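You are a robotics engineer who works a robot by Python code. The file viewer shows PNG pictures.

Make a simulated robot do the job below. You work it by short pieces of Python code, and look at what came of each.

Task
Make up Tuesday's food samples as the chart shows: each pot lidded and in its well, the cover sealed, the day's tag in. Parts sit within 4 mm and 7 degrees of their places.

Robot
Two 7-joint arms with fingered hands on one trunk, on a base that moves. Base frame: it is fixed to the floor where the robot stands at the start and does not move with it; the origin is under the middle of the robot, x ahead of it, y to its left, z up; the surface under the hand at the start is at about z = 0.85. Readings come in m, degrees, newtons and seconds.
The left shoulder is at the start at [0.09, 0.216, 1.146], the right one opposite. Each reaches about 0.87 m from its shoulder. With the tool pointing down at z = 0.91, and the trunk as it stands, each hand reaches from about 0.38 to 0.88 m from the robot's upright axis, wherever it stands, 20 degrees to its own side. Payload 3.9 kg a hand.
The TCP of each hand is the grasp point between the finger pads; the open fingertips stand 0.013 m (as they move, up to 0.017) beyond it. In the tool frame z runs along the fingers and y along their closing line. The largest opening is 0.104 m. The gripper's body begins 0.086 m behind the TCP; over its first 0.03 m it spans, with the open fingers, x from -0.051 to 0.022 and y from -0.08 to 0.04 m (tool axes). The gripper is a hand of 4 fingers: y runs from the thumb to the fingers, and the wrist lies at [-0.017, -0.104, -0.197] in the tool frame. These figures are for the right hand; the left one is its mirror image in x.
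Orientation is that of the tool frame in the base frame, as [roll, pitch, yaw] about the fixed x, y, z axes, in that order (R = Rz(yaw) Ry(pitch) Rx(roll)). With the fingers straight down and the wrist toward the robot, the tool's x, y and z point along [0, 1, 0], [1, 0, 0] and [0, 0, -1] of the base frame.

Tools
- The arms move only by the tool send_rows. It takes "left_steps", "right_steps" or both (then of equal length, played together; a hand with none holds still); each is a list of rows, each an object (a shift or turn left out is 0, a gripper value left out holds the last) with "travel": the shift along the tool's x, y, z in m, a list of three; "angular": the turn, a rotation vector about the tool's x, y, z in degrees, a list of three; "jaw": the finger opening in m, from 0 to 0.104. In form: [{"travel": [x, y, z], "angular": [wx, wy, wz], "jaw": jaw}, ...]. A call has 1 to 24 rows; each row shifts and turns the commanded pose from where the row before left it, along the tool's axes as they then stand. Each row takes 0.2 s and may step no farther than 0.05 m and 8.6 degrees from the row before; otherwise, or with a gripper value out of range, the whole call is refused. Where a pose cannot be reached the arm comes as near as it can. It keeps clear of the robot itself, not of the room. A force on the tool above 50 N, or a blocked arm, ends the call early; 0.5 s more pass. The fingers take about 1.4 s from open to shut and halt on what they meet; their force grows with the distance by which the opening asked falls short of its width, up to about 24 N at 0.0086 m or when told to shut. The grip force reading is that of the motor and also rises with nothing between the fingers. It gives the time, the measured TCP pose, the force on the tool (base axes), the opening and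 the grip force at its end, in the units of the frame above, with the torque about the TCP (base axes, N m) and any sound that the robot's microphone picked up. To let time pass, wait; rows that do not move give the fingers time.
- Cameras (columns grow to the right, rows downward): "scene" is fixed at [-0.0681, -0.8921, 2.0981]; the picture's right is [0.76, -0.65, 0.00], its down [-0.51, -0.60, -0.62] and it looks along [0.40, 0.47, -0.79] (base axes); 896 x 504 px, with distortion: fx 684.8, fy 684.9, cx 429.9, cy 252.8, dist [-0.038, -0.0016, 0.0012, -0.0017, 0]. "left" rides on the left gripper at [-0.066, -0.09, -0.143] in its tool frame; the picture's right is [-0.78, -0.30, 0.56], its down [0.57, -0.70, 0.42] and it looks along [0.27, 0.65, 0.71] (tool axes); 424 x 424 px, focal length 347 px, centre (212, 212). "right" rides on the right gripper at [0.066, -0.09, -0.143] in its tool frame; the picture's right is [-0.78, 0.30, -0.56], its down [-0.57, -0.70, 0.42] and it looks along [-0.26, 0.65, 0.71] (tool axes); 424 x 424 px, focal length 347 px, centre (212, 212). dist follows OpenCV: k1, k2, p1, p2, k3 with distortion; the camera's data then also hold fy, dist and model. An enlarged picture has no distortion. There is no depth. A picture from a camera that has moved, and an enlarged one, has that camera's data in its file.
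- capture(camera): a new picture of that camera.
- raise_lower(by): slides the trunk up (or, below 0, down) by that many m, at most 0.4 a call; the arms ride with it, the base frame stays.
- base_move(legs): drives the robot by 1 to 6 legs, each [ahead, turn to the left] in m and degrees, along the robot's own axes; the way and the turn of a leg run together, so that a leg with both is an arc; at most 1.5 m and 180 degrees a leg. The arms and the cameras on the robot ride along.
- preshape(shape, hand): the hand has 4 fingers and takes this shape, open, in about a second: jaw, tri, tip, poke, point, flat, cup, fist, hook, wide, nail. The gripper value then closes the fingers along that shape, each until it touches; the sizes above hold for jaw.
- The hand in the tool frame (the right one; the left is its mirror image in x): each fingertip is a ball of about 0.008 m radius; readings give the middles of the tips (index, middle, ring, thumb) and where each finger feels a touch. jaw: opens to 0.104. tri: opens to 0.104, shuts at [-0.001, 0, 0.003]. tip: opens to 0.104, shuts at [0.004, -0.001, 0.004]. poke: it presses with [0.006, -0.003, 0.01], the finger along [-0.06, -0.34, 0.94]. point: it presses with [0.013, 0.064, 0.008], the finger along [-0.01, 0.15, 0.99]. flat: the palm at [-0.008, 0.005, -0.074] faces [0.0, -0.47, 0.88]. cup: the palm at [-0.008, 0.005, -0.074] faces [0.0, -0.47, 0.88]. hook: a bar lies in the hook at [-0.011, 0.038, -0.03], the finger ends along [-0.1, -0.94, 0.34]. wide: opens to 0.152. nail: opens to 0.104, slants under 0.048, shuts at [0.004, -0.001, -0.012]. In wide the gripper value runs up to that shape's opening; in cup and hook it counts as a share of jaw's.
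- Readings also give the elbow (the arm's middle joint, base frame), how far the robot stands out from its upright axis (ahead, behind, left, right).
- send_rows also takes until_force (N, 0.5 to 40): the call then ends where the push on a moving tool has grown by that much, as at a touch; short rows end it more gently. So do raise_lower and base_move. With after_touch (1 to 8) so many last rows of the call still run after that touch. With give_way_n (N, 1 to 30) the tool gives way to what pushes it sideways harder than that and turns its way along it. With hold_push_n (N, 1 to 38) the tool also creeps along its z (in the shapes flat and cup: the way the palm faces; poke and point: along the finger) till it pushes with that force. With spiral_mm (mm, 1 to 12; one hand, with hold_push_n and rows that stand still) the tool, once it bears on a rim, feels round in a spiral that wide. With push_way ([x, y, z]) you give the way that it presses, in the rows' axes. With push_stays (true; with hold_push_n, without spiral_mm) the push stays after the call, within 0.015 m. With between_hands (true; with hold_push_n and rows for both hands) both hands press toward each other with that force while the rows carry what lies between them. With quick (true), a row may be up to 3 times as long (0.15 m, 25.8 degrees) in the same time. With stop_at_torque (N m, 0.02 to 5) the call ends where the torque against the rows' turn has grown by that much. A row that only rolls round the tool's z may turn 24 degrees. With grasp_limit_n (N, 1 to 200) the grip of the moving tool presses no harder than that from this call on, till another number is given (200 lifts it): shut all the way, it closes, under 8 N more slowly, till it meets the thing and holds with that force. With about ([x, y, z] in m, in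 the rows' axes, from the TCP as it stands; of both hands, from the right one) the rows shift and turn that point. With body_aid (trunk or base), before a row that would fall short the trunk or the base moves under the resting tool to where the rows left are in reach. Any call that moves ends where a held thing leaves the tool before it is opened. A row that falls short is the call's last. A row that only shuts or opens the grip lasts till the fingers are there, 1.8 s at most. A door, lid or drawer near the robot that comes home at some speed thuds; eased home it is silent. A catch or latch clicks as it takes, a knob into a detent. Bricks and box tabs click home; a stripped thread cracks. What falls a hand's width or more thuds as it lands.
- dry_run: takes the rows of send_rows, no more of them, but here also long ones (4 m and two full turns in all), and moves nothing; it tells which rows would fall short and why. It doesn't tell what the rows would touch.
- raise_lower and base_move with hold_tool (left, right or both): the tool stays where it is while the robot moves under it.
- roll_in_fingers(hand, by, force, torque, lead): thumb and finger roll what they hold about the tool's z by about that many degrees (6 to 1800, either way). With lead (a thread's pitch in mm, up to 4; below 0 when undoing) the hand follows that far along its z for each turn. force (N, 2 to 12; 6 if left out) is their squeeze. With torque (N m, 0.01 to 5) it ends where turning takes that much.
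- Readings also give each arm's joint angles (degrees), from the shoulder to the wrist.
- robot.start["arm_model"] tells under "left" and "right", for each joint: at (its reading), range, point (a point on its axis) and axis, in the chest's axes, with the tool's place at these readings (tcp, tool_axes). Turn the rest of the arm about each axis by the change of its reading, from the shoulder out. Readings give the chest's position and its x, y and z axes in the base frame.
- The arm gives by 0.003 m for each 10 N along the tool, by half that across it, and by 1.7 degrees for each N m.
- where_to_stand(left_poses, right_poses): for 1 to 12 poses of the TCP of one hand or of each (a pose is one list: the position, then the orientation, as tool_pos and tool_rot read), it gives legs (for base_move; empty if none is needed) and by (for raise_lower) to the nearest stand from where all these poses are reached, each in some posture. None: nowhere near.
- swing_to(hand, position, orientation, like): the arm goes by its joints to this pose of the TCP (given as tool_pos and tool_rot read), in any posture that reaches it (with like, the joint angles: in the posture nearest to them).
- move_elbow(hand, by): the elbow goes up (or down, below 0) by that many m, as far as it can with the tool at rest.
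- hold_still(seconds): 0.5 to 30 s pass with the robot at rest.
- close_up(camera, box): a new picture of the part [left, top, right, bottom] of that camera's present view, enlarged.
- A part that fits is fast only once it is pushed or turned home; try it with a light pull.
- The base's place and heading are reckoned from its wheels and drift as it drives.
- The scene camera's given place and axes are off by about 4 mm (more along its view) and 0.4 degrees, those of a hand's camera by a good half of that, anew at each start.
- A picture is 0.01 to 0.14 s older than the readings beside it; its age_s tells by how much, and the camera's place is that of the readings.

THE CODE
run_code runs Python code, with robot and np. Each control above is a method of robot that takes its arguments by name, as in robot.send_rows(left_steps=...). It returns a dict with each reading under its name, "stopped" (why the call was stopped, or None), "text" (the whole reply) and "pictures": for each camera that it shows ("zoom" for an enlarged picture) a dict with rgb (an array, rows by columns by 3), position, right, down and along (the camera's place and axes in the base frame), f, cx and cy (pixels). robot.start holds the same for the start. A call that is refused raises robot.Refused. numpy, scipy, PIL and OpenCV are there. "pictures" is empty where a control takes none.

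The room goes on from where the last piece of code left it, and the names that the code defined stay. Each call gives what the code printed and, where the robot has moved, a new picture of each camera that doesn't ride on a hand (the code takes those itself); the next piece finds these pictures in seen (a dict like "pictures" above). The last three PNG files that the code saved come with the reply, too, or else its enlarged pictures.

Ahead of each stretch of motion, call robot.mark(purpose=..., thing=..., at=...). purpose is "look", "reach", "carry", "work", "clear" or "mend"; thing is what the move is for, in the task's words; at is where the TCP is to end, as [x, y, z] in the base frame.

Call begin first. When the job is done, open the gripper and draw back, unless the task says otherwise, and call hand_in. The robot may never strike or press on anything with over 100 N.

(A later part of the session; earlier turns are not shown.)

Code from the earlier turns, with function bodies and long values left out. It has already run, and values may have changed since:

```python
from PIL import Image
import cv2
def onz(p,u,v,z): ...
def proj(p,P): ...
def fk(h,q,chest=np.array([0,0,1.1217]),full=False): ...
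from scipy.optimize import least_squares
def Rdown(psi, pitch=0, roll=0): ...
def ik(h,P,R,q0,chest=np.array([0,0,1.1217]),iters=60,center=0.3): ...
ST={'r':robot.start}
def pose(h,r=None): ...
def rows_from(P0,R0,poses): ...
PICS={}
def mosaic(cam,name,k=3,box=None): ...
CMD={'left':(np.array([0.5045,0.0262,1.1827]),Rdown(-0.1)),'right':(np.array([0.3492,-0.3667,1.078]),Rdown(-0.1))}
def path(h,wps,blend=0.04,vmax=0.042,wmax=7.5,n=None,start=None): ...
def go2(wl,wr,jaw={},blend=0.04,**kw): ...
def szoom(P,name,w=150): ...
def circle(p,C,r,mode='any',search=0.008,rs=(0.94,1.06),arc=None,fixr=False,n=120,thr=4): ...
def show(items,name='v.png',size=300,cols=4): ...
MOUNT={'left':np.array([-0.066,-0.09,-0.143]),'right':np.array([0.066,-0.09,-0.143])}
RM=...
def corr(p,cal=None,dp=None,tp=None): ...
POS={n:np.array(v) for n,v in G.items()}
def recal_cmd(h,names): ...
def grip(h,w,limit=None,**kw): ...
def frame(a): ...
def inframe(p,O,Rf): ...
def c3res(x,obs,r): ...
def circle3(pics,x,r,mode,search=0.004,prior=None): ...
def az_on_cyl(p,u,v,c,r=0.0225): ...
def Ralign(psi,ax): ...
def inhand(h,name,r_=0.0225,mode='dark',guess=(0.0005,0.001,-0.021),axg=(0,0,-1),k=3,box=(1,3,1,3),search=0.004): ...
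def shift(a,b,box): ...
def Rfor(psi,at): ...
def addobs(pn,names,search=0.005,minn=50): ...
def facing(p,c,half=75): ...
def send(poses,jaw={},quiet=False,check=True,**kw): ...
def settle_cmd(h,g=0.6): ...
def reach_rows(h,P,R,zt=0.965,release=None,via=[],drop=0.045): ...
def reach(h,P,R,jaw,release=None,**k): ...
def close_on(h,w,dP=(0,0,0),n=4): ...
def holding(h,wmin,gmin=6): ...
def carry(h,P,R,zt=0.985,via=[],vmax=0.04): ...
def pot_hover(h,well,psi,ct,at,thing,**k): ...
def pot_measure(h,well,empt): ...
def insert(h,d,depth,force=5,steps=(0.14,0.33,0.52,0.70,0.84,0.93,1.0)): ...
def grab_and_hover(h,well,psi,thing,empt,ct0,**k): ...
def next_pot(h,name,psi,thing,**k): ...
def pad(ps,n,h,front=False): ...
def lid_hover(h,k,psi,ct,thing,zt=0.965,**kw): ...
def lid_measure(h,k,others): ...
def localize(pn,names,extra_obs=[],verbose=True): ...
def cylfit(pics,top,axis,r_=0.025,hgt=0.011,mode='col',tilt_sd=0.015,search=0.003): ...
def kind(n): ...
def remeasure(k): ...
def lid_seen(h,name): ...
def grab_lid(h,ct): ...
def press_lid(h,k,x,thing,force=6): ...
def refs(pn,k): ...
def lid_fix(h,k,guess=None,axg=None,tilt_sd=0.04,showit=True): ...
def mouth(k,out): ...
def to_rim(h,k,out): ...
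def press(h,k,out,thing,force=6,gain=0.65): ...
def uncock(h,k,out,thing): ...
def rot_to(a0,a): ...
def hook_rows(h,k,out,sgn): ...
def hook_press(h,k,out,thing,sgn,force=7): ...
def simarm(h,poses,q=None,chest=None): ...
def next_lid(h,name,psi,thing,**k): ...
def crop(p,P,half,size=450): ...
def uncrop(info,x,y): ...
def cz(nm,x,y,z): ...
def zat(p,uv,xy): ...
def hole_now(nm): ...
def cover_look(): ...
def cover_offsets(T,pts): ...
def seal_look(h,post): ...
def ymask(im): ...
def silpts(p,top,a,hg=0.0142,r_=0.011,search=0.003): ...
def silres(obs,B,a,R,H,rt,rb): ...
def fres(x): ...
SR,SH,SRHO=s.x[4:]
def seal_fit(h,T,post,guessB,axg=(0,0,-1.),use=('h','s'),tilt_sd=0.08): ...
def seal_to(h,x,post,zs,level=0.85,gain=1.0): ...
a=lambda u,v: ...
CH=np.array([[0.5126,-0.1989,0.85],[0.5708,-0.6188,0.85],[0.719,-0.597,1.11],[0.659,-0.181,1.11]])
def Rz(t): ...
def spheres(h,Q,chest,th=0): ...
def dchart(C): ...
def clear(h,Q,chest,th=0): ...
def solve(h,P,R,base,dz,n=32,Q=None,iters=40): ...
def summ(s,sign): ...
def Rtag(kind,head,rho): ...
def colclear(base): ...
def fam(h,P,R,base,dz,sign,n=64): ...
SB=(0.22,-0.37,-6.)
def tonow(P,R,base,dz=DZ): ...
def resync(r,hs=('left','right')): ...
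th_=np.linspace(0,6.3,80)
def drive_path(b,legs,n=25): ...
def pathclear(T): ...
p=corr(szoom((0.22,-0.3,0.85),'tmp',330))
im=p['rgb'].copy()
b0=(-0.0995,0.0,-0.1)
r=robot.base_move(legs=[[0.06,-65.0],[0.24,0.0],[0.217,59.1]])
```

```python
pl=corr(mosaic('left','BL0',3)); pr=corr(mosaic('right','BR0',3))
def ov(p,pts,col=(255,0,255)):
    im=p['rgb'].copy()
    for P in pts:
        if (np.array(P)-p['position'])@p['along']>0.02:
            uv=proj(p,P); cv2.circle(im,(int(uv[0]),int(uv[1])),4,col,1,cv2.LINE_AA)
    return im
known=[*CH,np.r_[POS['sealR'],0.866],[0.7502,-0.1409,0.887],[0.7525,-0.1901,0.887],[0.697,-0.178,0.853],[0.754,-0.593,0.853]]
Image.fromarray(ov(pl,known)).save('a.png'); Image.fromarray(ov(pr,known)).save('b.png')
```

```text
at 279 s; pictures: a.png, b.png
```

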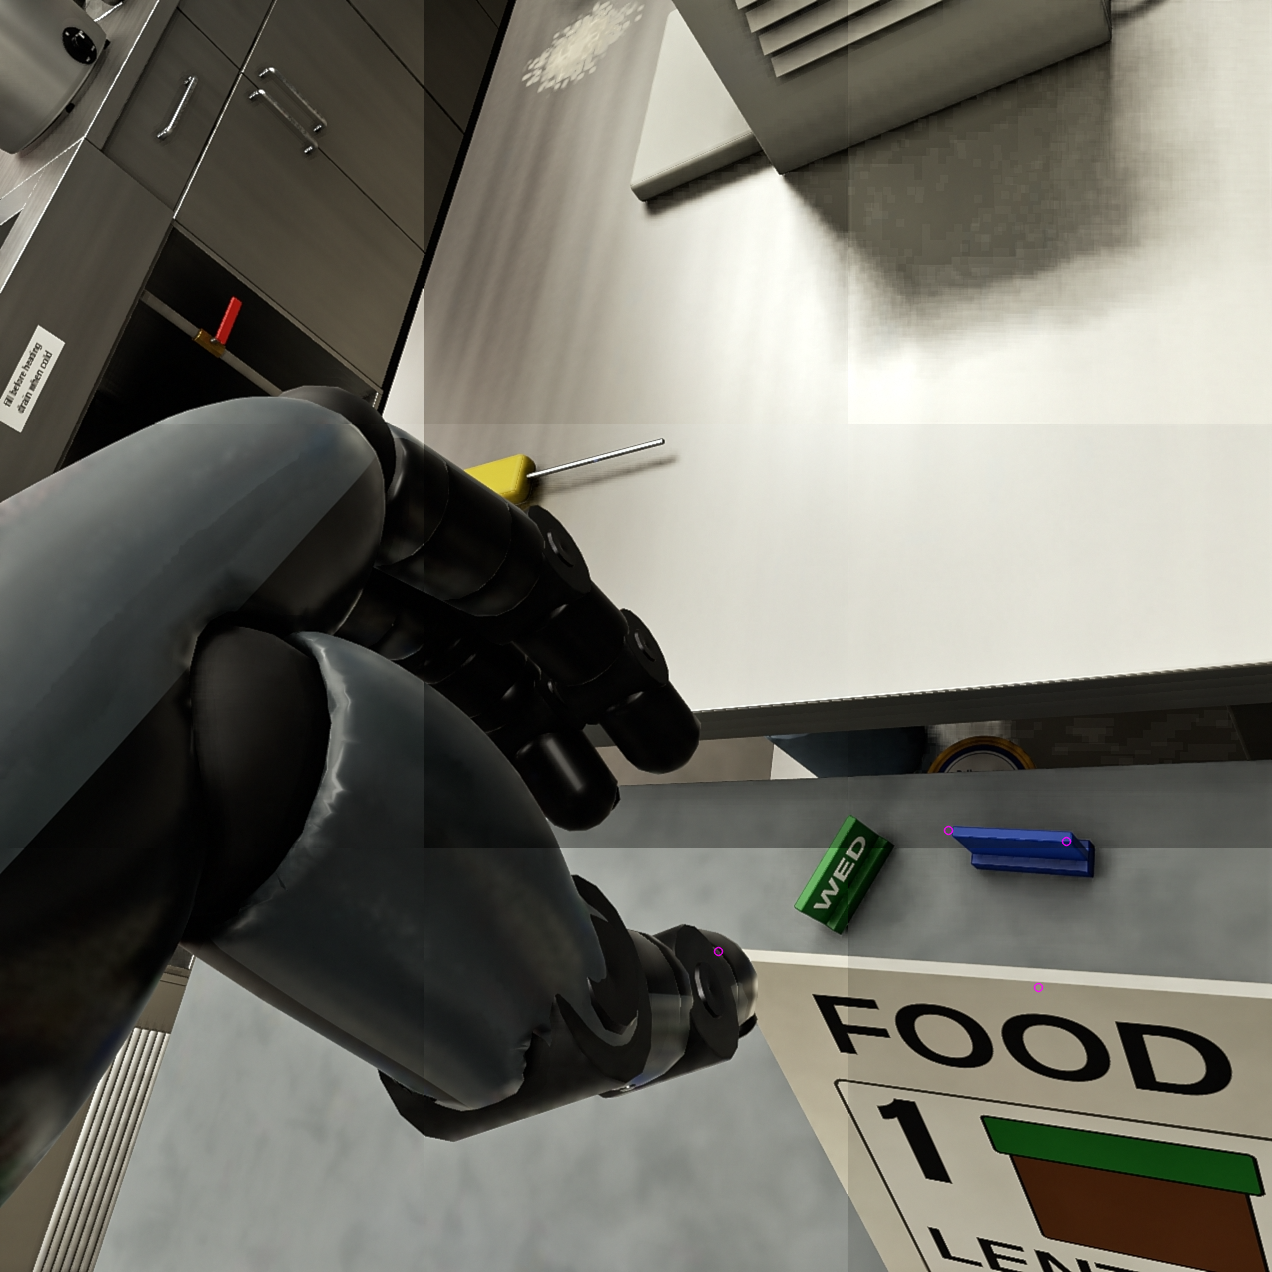

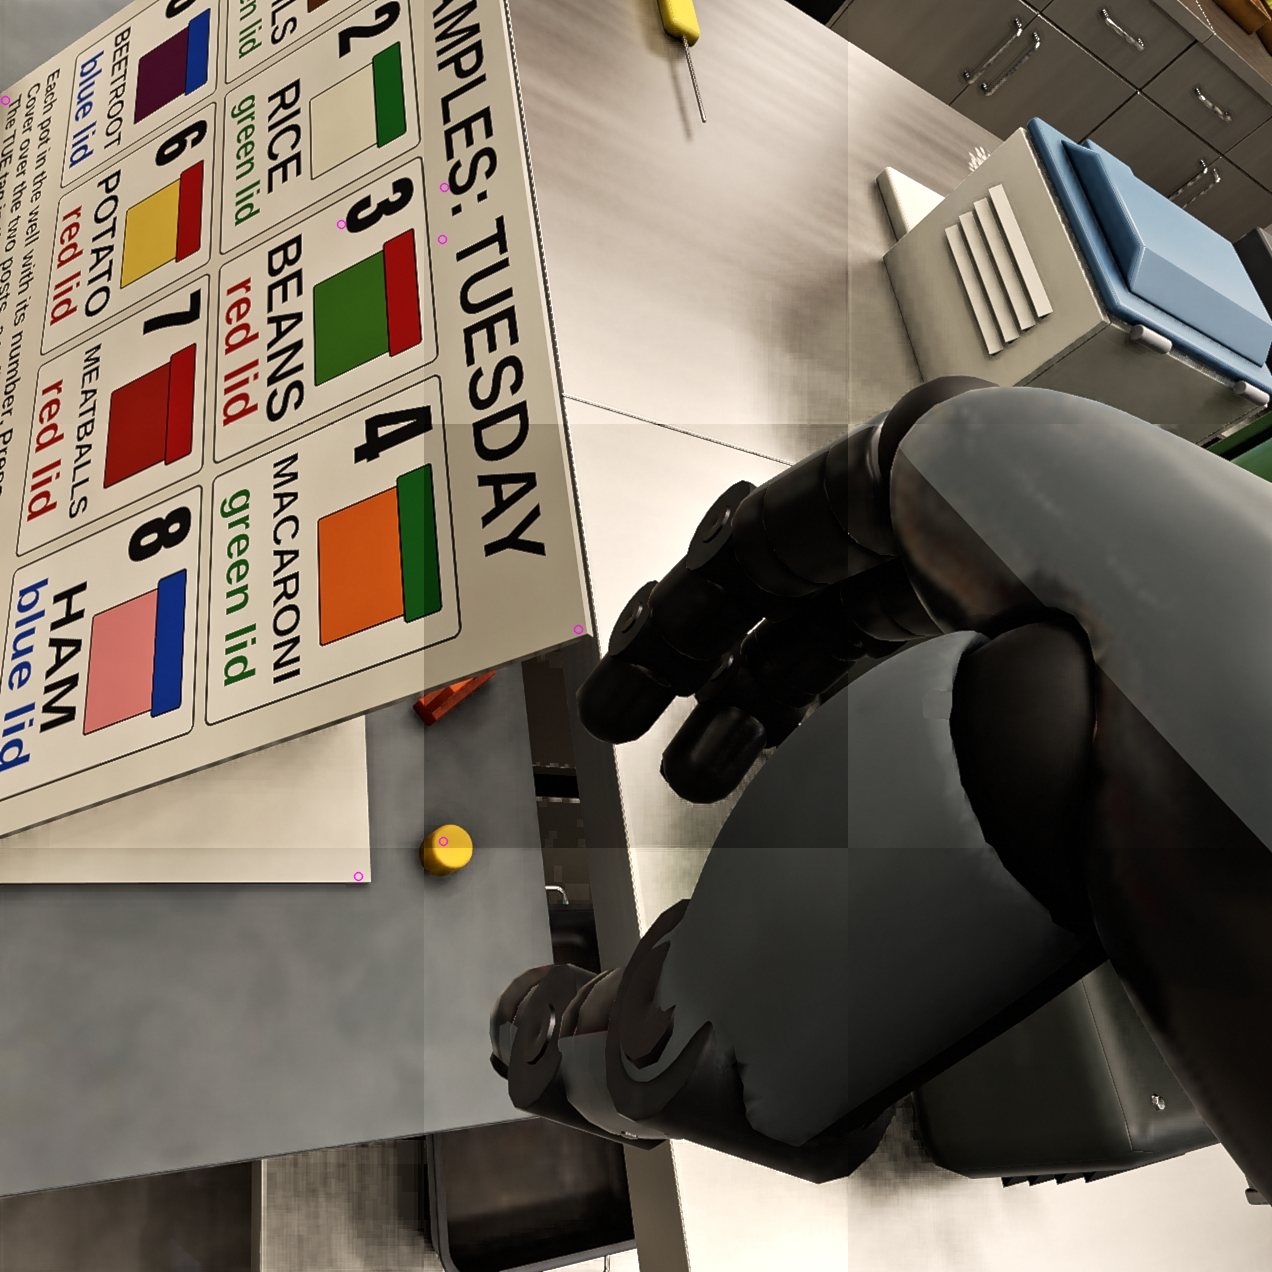

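```python
a_=robot.close_up(camera='right',box=[120,195,190,265])['pictures']['zoom']; b_=robot.close_up(camera='left',box=[305,250,375,320])['pictures']['zoom']
g=lambda p:(255*(p['rgb']/255.)**0.7).astype(np.uint8)
Image.fromarray(np.hstack([g(a_),g(b_)])).resize((1696,848),Image.LANCZOS).save('a.png')
print(onz(pr,427,722,0.85),onz(pr,415,707,0.85),onz(pr,492,676,0.887),onz(pr,448,847,0.866),onz(pr,371,882,0.853))
print(pr['position'],pl['position'])
```

```text
[ 0.7832 -0.5054  0.85  ] [ 0.7759 -0.4985  0.85  ] [ 0.8016 -0.4897  0.887 ] [ 0.7927 -0.5764  0.866 ] [ 0.7606 -0.5949  0.853 ]
[ 0.5914 -0.7396  1.3213] [ 0.6412 -0.3145  1.3241]
at 279 s; pictures: a.png
```

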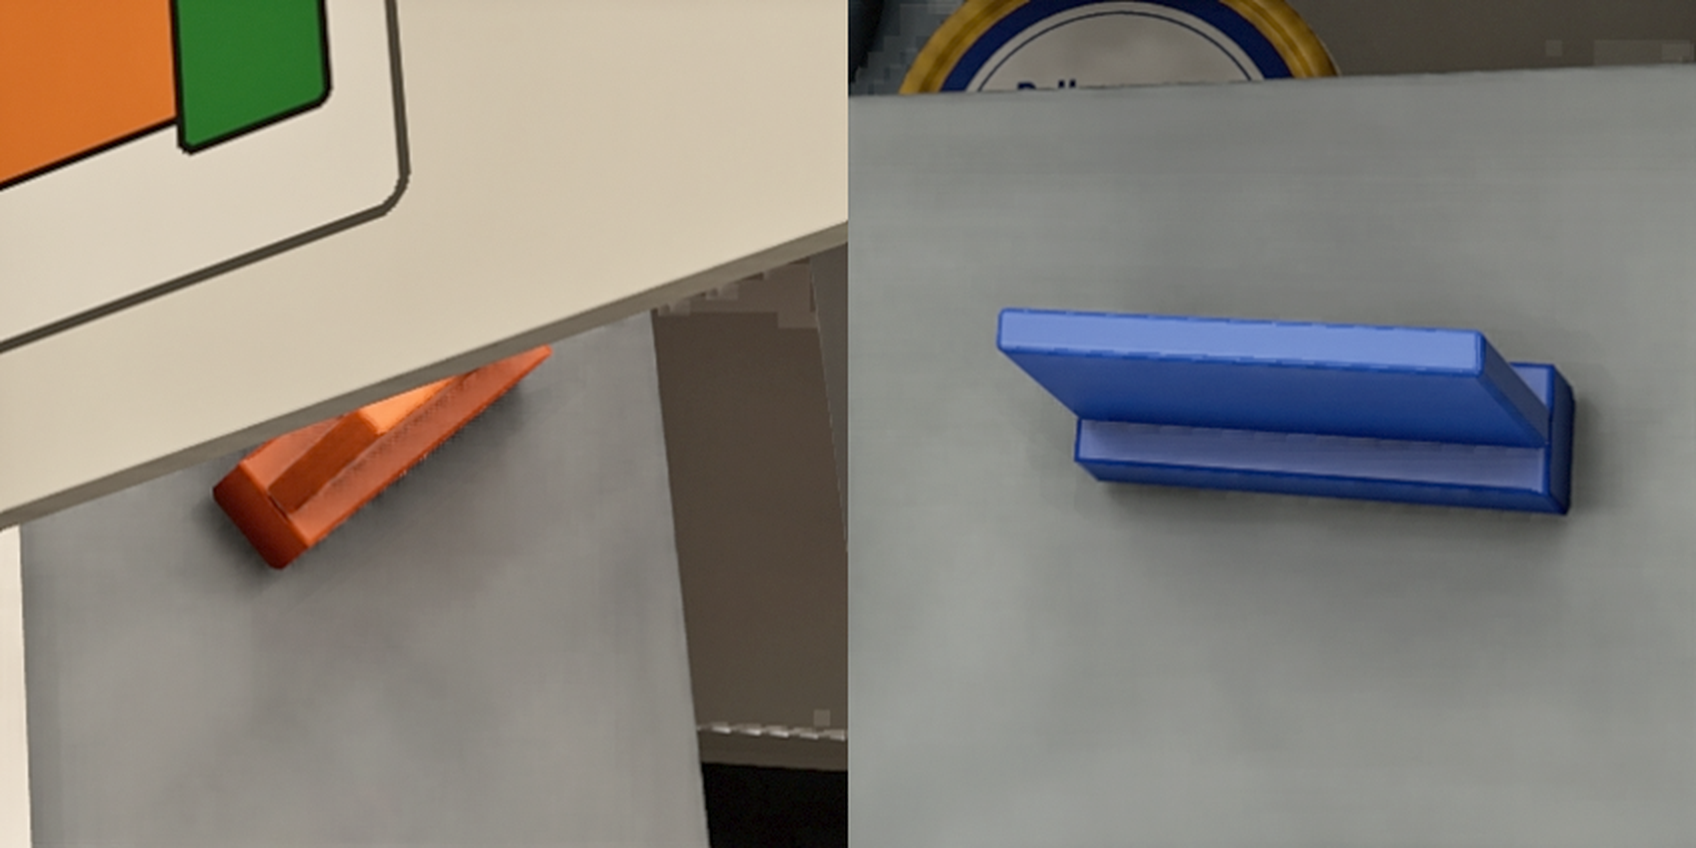

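```python
CH0=CH.copy(); CH=CH0+[0.004,-0.002,0]
def basenow():
    r=ST['r']; ax=np.array(r['chest axes']); c=np.array(r['chest position'])
    M=ax if abs(np.degrees(np.arctan2(ax[1,0],ax[0,0]))-r['robot x, y, heading'][2])<abs(np.degrees(np.arctan2(ax[0,1],ax[0,0]))-r['robot x, y, heading'][2]) else ax.T
    return c,np.degrees(np.arctan2(M[1,0],M[0,0]))
def sim2(h,poses,q=None,verbose=True,step=2):
    c,th=basenow(); M=Rz(-th); q=np.array(ST['r'][h+'_joint angles'] if q is None else q,float); out=[]
    for P,R in poses:
        q,e,m=ik(h,M@(np.array(P)-c),M@R,q,np.zeros(3),iters=12,center=0)
        C,Rr=spheres(h,q[None],c,th); d=(dchart(C)-Rr)[0]; el=Rz(th)@fk(h,q,np.zeros(3),True)[2][3]+c
        out.append((q.copy(),e,m,d.min(),d.argmin(),el,P))
    if verbose:
        for o in out[::-1][::step][::-1]: print('  ',np.round(o[6],3),o[0].round(0),'e%.3f m%.0f c%.0f s%d'%(o[1],o[2],o[3]*1e3,o[4]),o[5].round(2))
    return out
def clearnow(h):
    c,th=basenow(); C,Rr=spheres(h,np.array([ST['r'][h+'_joint angles']]),c,th); d=(dchart(C)-Rr)[0]; return round(d.min()*1e3),d.argmin(),ST['r'][h+'_elbow']
print(basenow(),clearnow('right'),clearnow('left'))
c,th=basenow(); print(Rz(th)@fk('right',ST['r']['right_joint angles'],np.zeros(3))[0]+c)
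PS=np.array([0.7927,-0.5764,0.8665]); RS=Rdown(98,4)
ps=path('right',[(np.array([0.785,-0.655,1.06]),Rdown(88,3)),(PS+[0,-0.012,0.075],RS),(PS,RS)],blend=0.05)
o=sim2('right',ps)
```

```text
(array([ 0.2315, -0.3737,  1.2733]), np.float64(-4.726528099700337)) (108, np.int64(18), [0.3852, -0.8551, 1.1706]) (92, np.int64(18), [0.4743, 0.0658, 1.4151])
[ 0.6852 -0.6856  1.1798]
   [ 0.697 -0.681  1.164] [ 26.  60.   6. 116. 101. -99. -30.] e0.000 m16 c91 s18 [ 0.39 -0.85  1.16]
   [ 0.743 -0.667  1.11 ] [ 32.  54.  -5. 105.  97. -98. -44.] e0.000 m17 c47 s18 [ 0.42 -0.83  1.15]
   [ 0.782 -0.647  1.048] [ 38.  47. -14.  91.  94. -97. -59.] e0.000 m18 c40 s18 [ 0.46 -0.8   1.14]
   [ 0.79  -0.611  0.981] [ 38.  40. -20.  85.  90. -94. -67.] e0.000 m21 c49 s17 [ 0.47 -0.77  1.12]
   [ 0.793 -0.583  0.91 ] [ 38.  35. -26.  77.  86. -90. -75.] e0.000 m25 c38 s11 [ 0.48 -0.75  1.1 ]
   [ 0.793 -0.576  0.866] [ 37.  32. -28.  72.  84. -86. -80.] e0.000 m29 c30 s10 [ 0.48 -0.73  1.09]
at 279 s; pictures: none, as the robot has not moved
```

```python
robot.mark(purpose='reach',thing='right yellow seal',at=[float(x) for x in PS])
ps=path('right',[(np.array([0.785,-0.66,1.06]),Rdown(88,3)),(PS+[0,-0.008,0.065],RS)],blend=0.05)
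r=send({'right':ps}); print(clearnow('right'))
pr=corr(mosaic('right','BR1',3)); Image.fromarray(ov(pr,known)).save('a.png'); print(pr['position'])
```

```text
t 281.3 stopped None {}
  right [0.7942, -0.5838, 0.9306] [175.9, 0.0, -172.0] F [-0.2, 1.1, -0.1] T [-0.03, -0.02, -0.01] w 0.0422 g 0.0 q [38.6, 35.2, -24.4, 78.8, 86.8, -91.4, -73.5]
(47, np.int64(11), [0.4769, -0.7494, 1.1071])
[ 0.7434 -0.6885  1.0655]
at 281 s; pictures: scene, a.png
```

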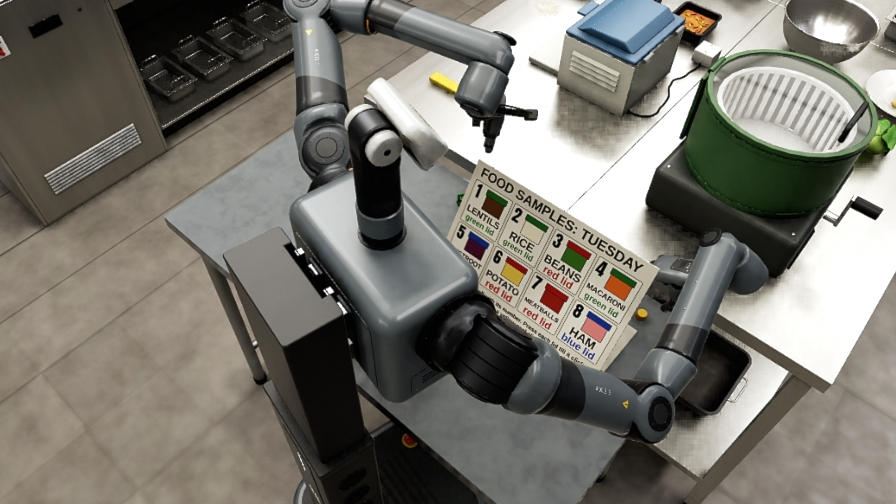

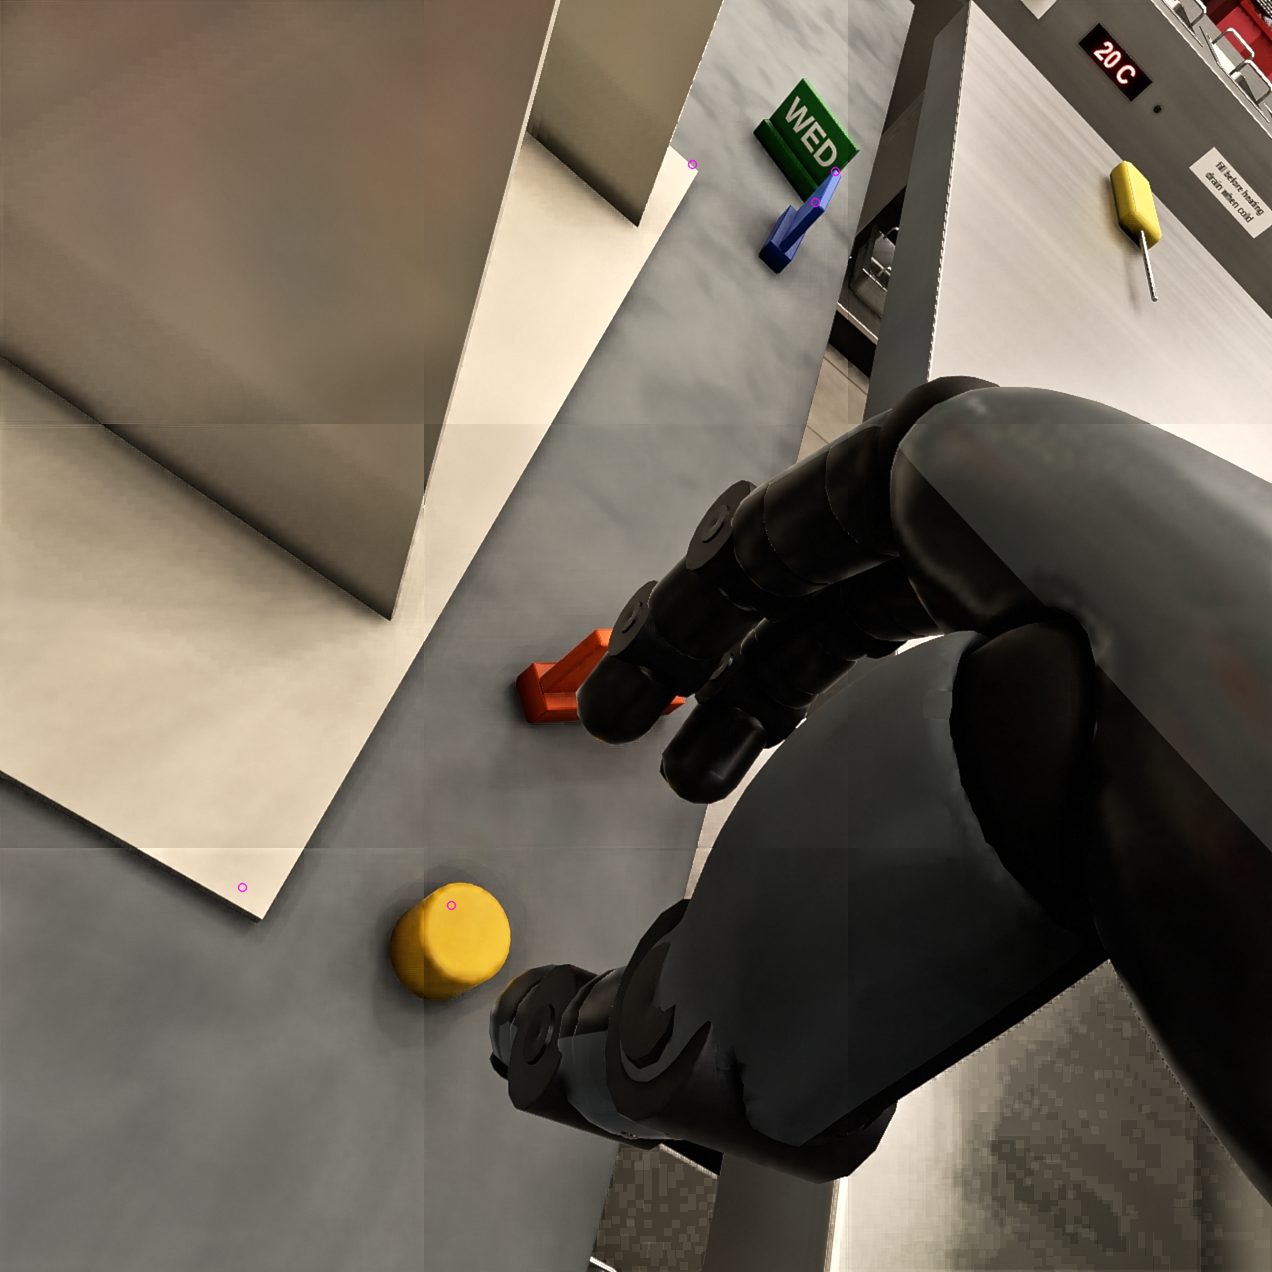

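```python
p6_=corr(mosaic('right','tmpR',6,(3,6,1,3)))
g0=onz(pr,466,932,0.866); print(g0)
x=np.r_[g0[:2],0.85]
for itn in range(3):
    obs=silpts(p6_,x+[0,0,SH-0.0008],np.array([0,0,-1.]),hg=SH-0.0018,search=0.002 if itn==0 else 0.001)
    s=least_squares(lambda y:silres(obs,np.r_[y[:2],y[2]],[0,0,1],SR,SH,SRHO,SRHO),x,x_scale=1e-3,loss='cauchy',f_scale=0.2); x=s.x
    print(x,np.median(np.abs(s.fun)),[len(o[1]) for o in obs])
f=circle(p6_,(*g0[:2],0.866),0.0100,'any',search=0.002,rs=(0.9,1.1)); print(f['c'],f['r'],f['n'],f['rms'])
show([(p6_,f,'seal')],'a.png',500,1)
pr0=corr(PICS['BR0'])
for z in (0.85,0.88,0.9,0.92):
    print(z,[onz(pr,u,v,z)[:2].round(3) for u,v in[(929,375),(843,1185),(833,1268)]],[onz(pr0,u,v,z)[:2].round(3) for u,v in[(603,660),(690,1270)]])
print('orange',onz(pr,531,722,0.85),onz(pr,516,683,0.85),onz(pr,597,630,0.887),onz(pr,685,702,0.86))
print(ST['r']['right_fingertips'],CMD['right'][0],p6_['tool'][0])
```

```text
[ 0.796  -0.5767  0.866 ]
[ 0.7962 -0.576   0.8494] 0.021545513026218713 [60, 13]
[ 0.7962 -0.5759  0.8493] 0.016350019425540104 [60]
[ 0.7962 -0.5759  0.8493] 0.018342310479185622 [60]
[ 0.7959 -0.5765  0.866 ] 0.010728558879952204 94 0.10481222688695319
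0.85 [array([ 0.86 , -0.143]), array([ 0.922, -0.556]), array([ 0.924, -0.576])] [array([ 0.894, -0.437]), array([ 0.939, -0.758])]
0.88 [array([ 0.844, -0.219]), array([ 0.897, -0.575]), array([ 0.899, -0.592])] [array([ 0.874, -0.457]), array([ 0.917, -0.757])]
0.9 [array([ 0.833, -0.269]), array([ 0.88 , -0.587]), array([ 0.882, -0.602])] [array([ 0.862, -0.47 ]), array([ 0.902, -0.756])]
0.92 [array([ 0.822, -0.32 ]), array([ 0.864, -0.599]), array([ 0.865, -0.613])] [array([ 0.849, -0.482]), array([ 0.888, -0.755])]
orange [ 0.7852 -0.5073  0.85  ] [ 0.7757 -0.5003  0.85  ] [ 0.7789 -0.5018  0.887 ] [ 0.8184 -0.4714  0.86  ]
[[0.0088, 0.0294, 0.0041], [-0.0104, 0.0289, 0.0042], [-0.0303, -0.0071, -0.0539], [-0.0003, -0.0295, 0.0028]] [ 0.7927 -0.5844  0.9315] [ 0.7944 -0.5844  0.9312]
at 281 s; pictures: a.png
```

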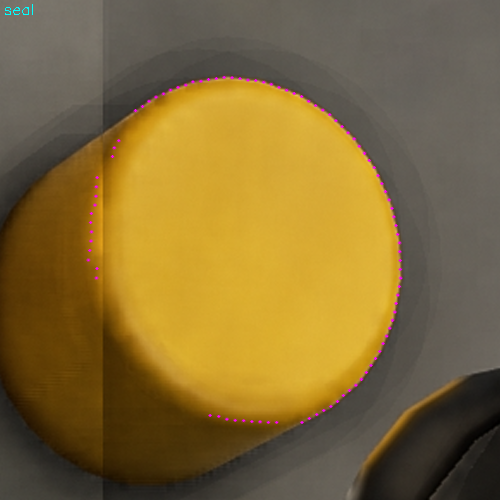

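```python
SEAL=np.array([0.7961,-0.5761]); RS=Rdown(98,2.5)
PG=np.r_[SEAL,0.8615]-RS@np.array([-0.0008,0.0013,0.0035]); print(PG)
settle_cmd('right')
ps=path('right',[(PG+[0,0,0.012],RS)],vmax=0.025)+[(PG+[0,0,0.004],RS),(PG,RS)]
r=send({'right':ps}); print(clearnow('right'), (pose('right')[0]-PG)*1e3)
pr=corr(mosaic('right','BR2',3)); Image.fromarray(pr['rgb']).save('a.png')
```

```text
[ 0.7955 -0.5776  0.8649]
   measured-cmd mm [ 1.5  0.6 -0.9]
t 282.8 stopped None {}
  right [0.795, -0.5792, 0.8659] [177.4, 0.2, -172.0] F [0.1, -0.1, -0.4] T [0.04, 0.0, -0.02] w 0.0422 g 0.1 q [37.8, 31.2, -28.2, 71.2, 82.6, -86.1, -79.6]
(28, np.int64(10), [0.4784, -0.7326, 1.0963]) [-0.5098 -1.5514  0.96  ]
at 283 s; pictures: scene, a.png
```

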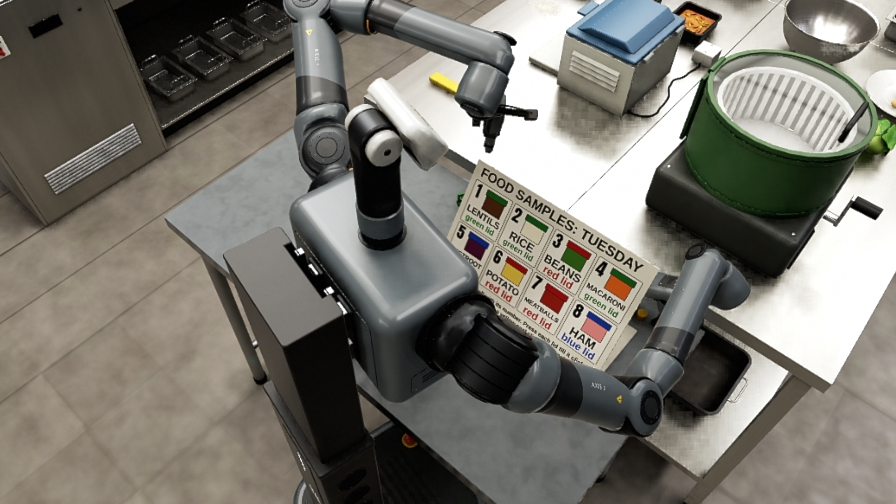

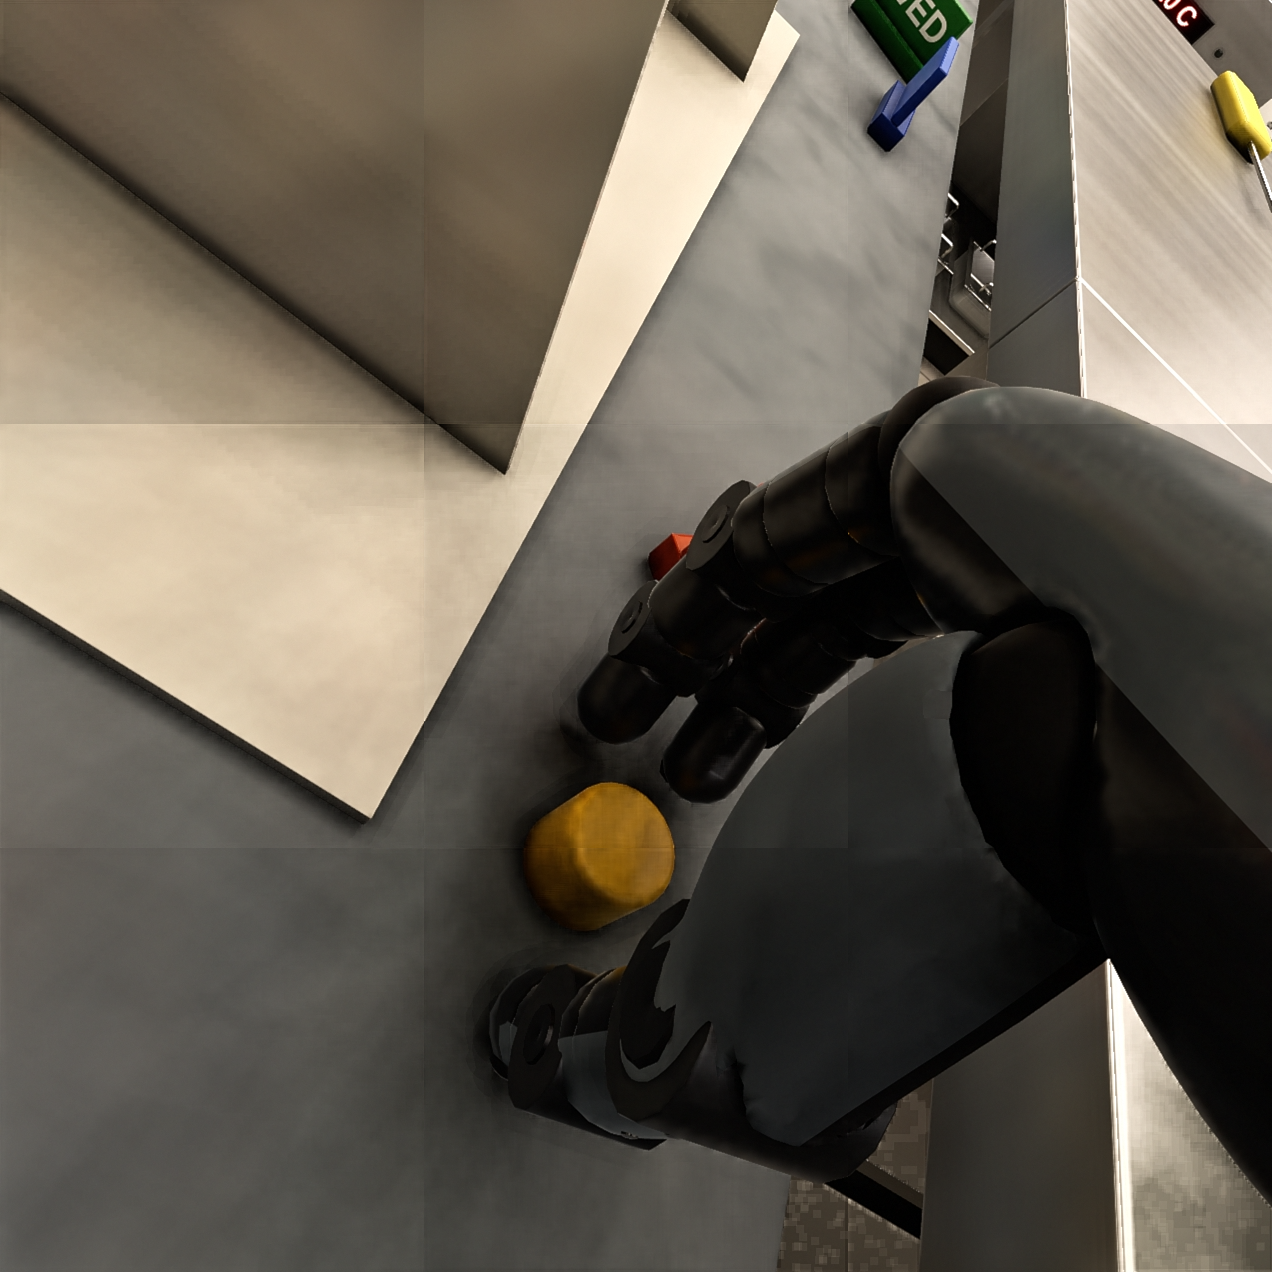

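```python
g0=onz(pr,623,843,0.866); Pt,Rt=pr['tool']; print(g0, Rt.T@(np.r_[g0[:2],0.8615]-Pt)*1e3)
r=close_on('right',0.0115,dP=(0.0003,0.001,-0.0005),n=5)
print(holding('right',0.012))
pr=corr(mosaic('right','BR3',3,(1,3,1,2))); Image.fromarray(pr['rgb'][424:1272,424:848]).save('a.png')
```

```text
[ 0.7958 -0.5774  0.866 ] [-0.0886  1.9117  4.819 ]
t 284.3 stopped None {}
  right [0.7955, -0.5781, 0.8646] [177.4, 0.2, -172.0] F [0.2, -1.1, -1.2] T [0.04, -0.03, 0.01] w 0.0174 g 14.3 q [37.8, 31.1, -28.3, 71.0, 82.6, -86.0, -79.7]
   tips [[0.0076, 0.0147, 0.0036], [-0.0113, 0.0133, 0.0026], [-0.0299, -0.0077, -0.0589], [-0.0005, -0.0162, 0.0017]] touch [[0.0062, 0.011, 0.0025], [-0.008, 0.0093, 0.0029], None, [0.0011, -0.0108, 0.0017]]
True
at 284 s; pictures: scene, a.png
```

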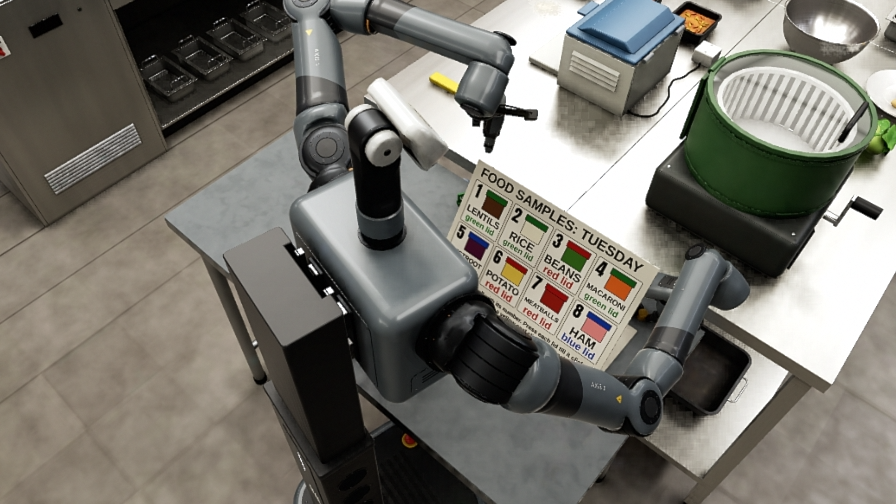

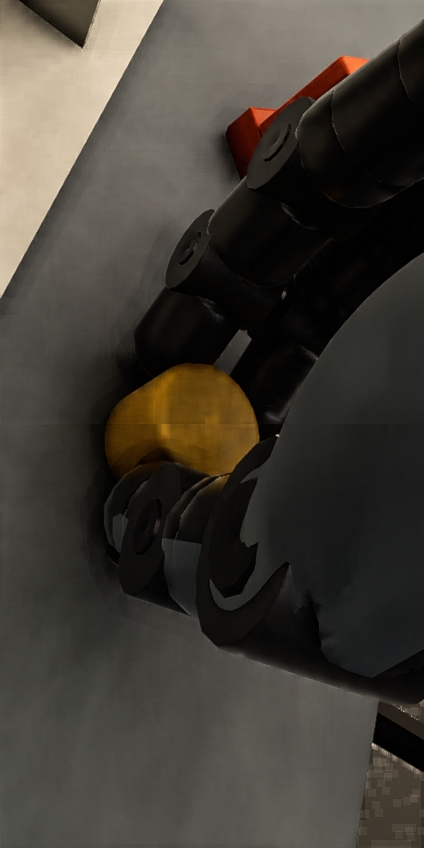

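```python
def camat(h,P,R,k=3):
    Rc=R@RM[h]; return dict(position=P+R@MOUNT[h],right=Rc[:,0],down=Rc[:,1],along=Rc[:,2],f=346.65*k,cx=212*k-.5,cy=212*k-.5)
OT=np.array([[0.779,-0.502,0.887],[0.815,-0.466,0.887],[0.815,-0.466,0.86]])
for P,psi in [((0.80,-0.68,0.96),80),((0.82,-0.68,0.96),80),((0.80,-0.69,0.98),70),((0.82,-0.67,0.96),90)]:
    c_=camat('right',np.array(P),Rdown(psi)); d=c_['position']-OT.mean(0); d/=np.linalg.norm(d)
    print(P,psi,proj(c_,OT).round(0).tolist(),'facing',d@np.array([0.707,-0.707,0]))
ps=path('right',[(CMD['right'][0]+[0,-0.005,0.06],RS),(np.array([0.81,-0.68,0.97]),Rdown(80))],blend=0.03,vmax=0.035)
o=sim2('right',ps,step=1)
```

```text
(0.8, -0.68, 0.96) 80 [[538.0, 370.0], [648.0, 360.0], [607.0, 405.0]] facing 0.375500781997199
(0.82, -0.68, 0.96) 80 [[483.0, 336.0], [600.0, 328.0], [561.0, 376.0]] facing 0.4184768995462566
(0.8, -0.69, 0.98) 70 [[424.0, 347.0], [530.0, 318.0], [495.0, 365.0]] facing 0.3316808003722507
(0.82, -0.67, 0.96) 90 [[561.0, 398.0], [679.0, 406.0], [636.0, 449.0]] facing 0.4524654984002094
   [ 0.796 -0.578  0.881] [ 38.  32. -28.  73.  83. -87. -78.] e0.000 m28 c26 s11 [ 0.48 -0.74  1.1 ]
   [ 0.796 -0.581  0.907] [ 38.  34. -26.  76.  84. -89. -75.] e0.000 m26 c32 s11 [ 0.48 -0.74  1.1 ]
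   [ 0.798 -0.598  0.93 ] [ 38.  36. -24.  79.  85. -91. -72.] e0.000 m24 c51 s11 [ 0.48 -0.75  1.11]
   [ 0.802 -0.623  0.944] [ 37.  39. -22.  80.  85. -90. -69.] e0.000 m25 c74 s11 [ 0.47 -0.77  1.11]
   [ 0.806 -0.65   0.956] [ 37.  41. -20.  81.  85. -90. -66.] e0.000 m25 c84 s17 [ 0.46 -0.78  1.12]
   [ 0.808 -0.669  0.965] [ 36.  43. -18.  81.  85. -90. -64.] e0.000 m25 c91 s17 [ 0.46 -0.78  1.12]
   [ 0.81 -0.68  0.97] [ 36.  44. -18.  81.  85. -89. -63.] e0.000 m26 c96 s17 [ 0.46 -0.79  1.13]
at 284 s; pictures: none, as the robot has not moved
```

```python
robot.mark(purpose='carry',thing='right yellow seal',at=[0.81,-0.68,0.97])
r=send({'right':ps}); print(holding('right',0.012),r['right_touch'])
pr=corr(mosaic('right','BR4',3)); Image.fromarray(pr['rgb']).save('a.png')
```

```text
t 286.1 stopped None {}
  right [0.809, -0.6805, 0.9712] [180.0, 0.0, 169.8] F [0.7, 0.3, -0.1] T [-0.02, -0.02, 0.02] w 0.0171 g 15.7 q [36.3, 43.4, -16.9, 81.1, 84.5, -89.8, -62.7]
True [[0.0062, 0.0103, 0.0032], [-0.008, 0.0101, 0.0028], None, [0.0006, -0.0099, 0.0015]]
at 286 s; pictures: scene, a.png
```

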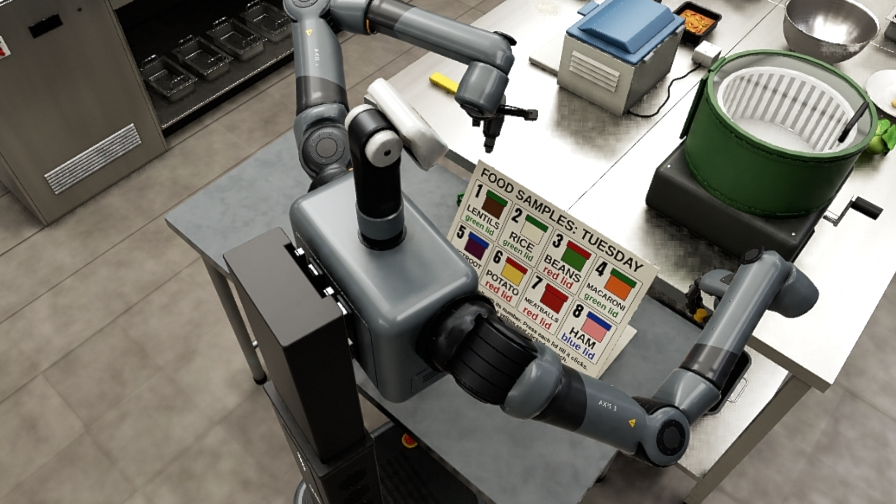

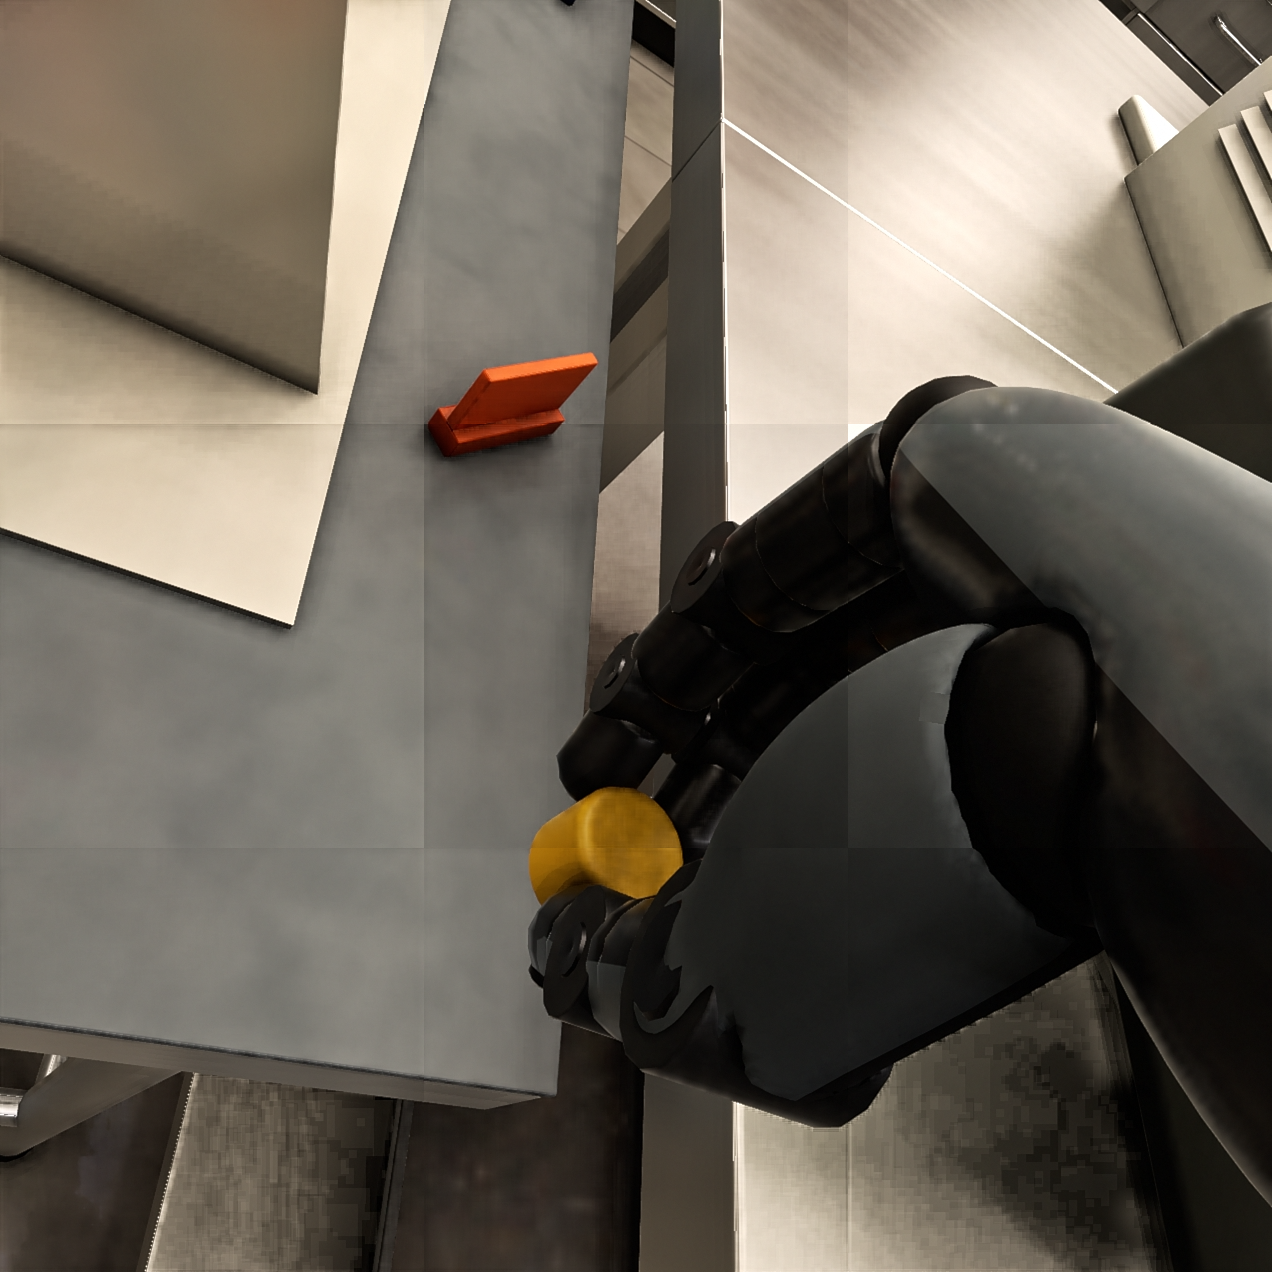

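```python
pl=corr(PICS['BL0'])
A_,B_=onz(pl,951,831,0.887),onz(pl,1071,837,0.887); print(A_,B_,np.degrees(np.arctan2(*(A_-B_)[1::-1])))
TAG=np.r_[(A_+B_)[:2]/2,0.877]; print(TAG)
wp=[(np.array([0.665,-0.07,1.15]),Rdown(70)),(np.array([0.69,-0.02,1.02]),Rdown(128)),(np.array([0.73,-0.07,0.965]),Rdown(168)),(TAG+[0,0,0.065],Rdown(182.7))]
ps=path('left',wp,blend=0.06,wmax=8.2,vmax=0.045); print(len(ps))
o=sim2('left',ps,step=2)
print(robot.dry_run(left_steps=rows_from(*CMD['left'],ps[:24]))['text'][:300])
```

```text
[ 0.7503 -0.142   0.887 ] [ 0.7546 -0.1917  0.887 ] 94.9136312484654
[ 0.7525 -0.1668  0.877 ]
20
   [ 0.666 -0.155  1.169] [ 105.   95.  -87.  132. -100.  101.  -70.] e0.000 m12 c92 s18 [0.44 0.08 1.4 ]
   [ 0.667 -0.088  1.147] [ 102.  102.  -90.  130. -103.  103.  -65.] e0.000 m12 c82 s19 [0.41 0.1  1.39]
   [ 0.671 -0.061  1.119] [  98.  100.  -94.  124. -103.  105.  -53.] e0.000 m10 c74 s19 [0.43 0.09 1.39]
   [ 0.677 -0.045  1.086] [  94.   95.  -96.  117. -100.  105.  -40.] e0.000 m10 c72 s19 [0.45 0.09 1.38]
   [ 0.685 -0.034  1.052] [ 90.  89. -99. 108. -96. 105. -28.] e0.000 m10 c78 s16 [0.47 0.08 1.37]
   [ 0.694 -0.032  1.023] [  85.   84. -100.   98.  -89.  104.  -17.] e0.000 m11 c78 s16 [0.5  0.07 1.35]
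   [ 0.708 -0.042  0.996] [  82.   78. -100.   88.  -82.  102.   -7.] e0.000 m13 c81 s16 [0.52 0.06 1.33]
   [ 0.722 -0.064  0.976] [ 78.  71. -99.  79. -73. 101.   4.] e0.000 m14 c81 s17 [0.54 0.04 1.31]
   [ 0.742 -0.12   0.953] [ 75.  62. -97.  70. -65.  99.  17.] e0.000 m16 c67 s17 [0.57 0.01 1.28]
   [ 0.752 -0.167  0.942] [ 74.  56. -96.  65. -61.  97.  25.] e0.000 m18 c71 s18 [ 0.59 -0.01  1.27]
every row is in reach
left fingertips at the last pose, as now bent (base frame): [[0.73, -0.16, 0.937], [0.731, -0.18, 0.937], [0.761, -0.197, 0.995], [0.776, -0.166, 0.938]]
at 286 s; pictures: scene
```

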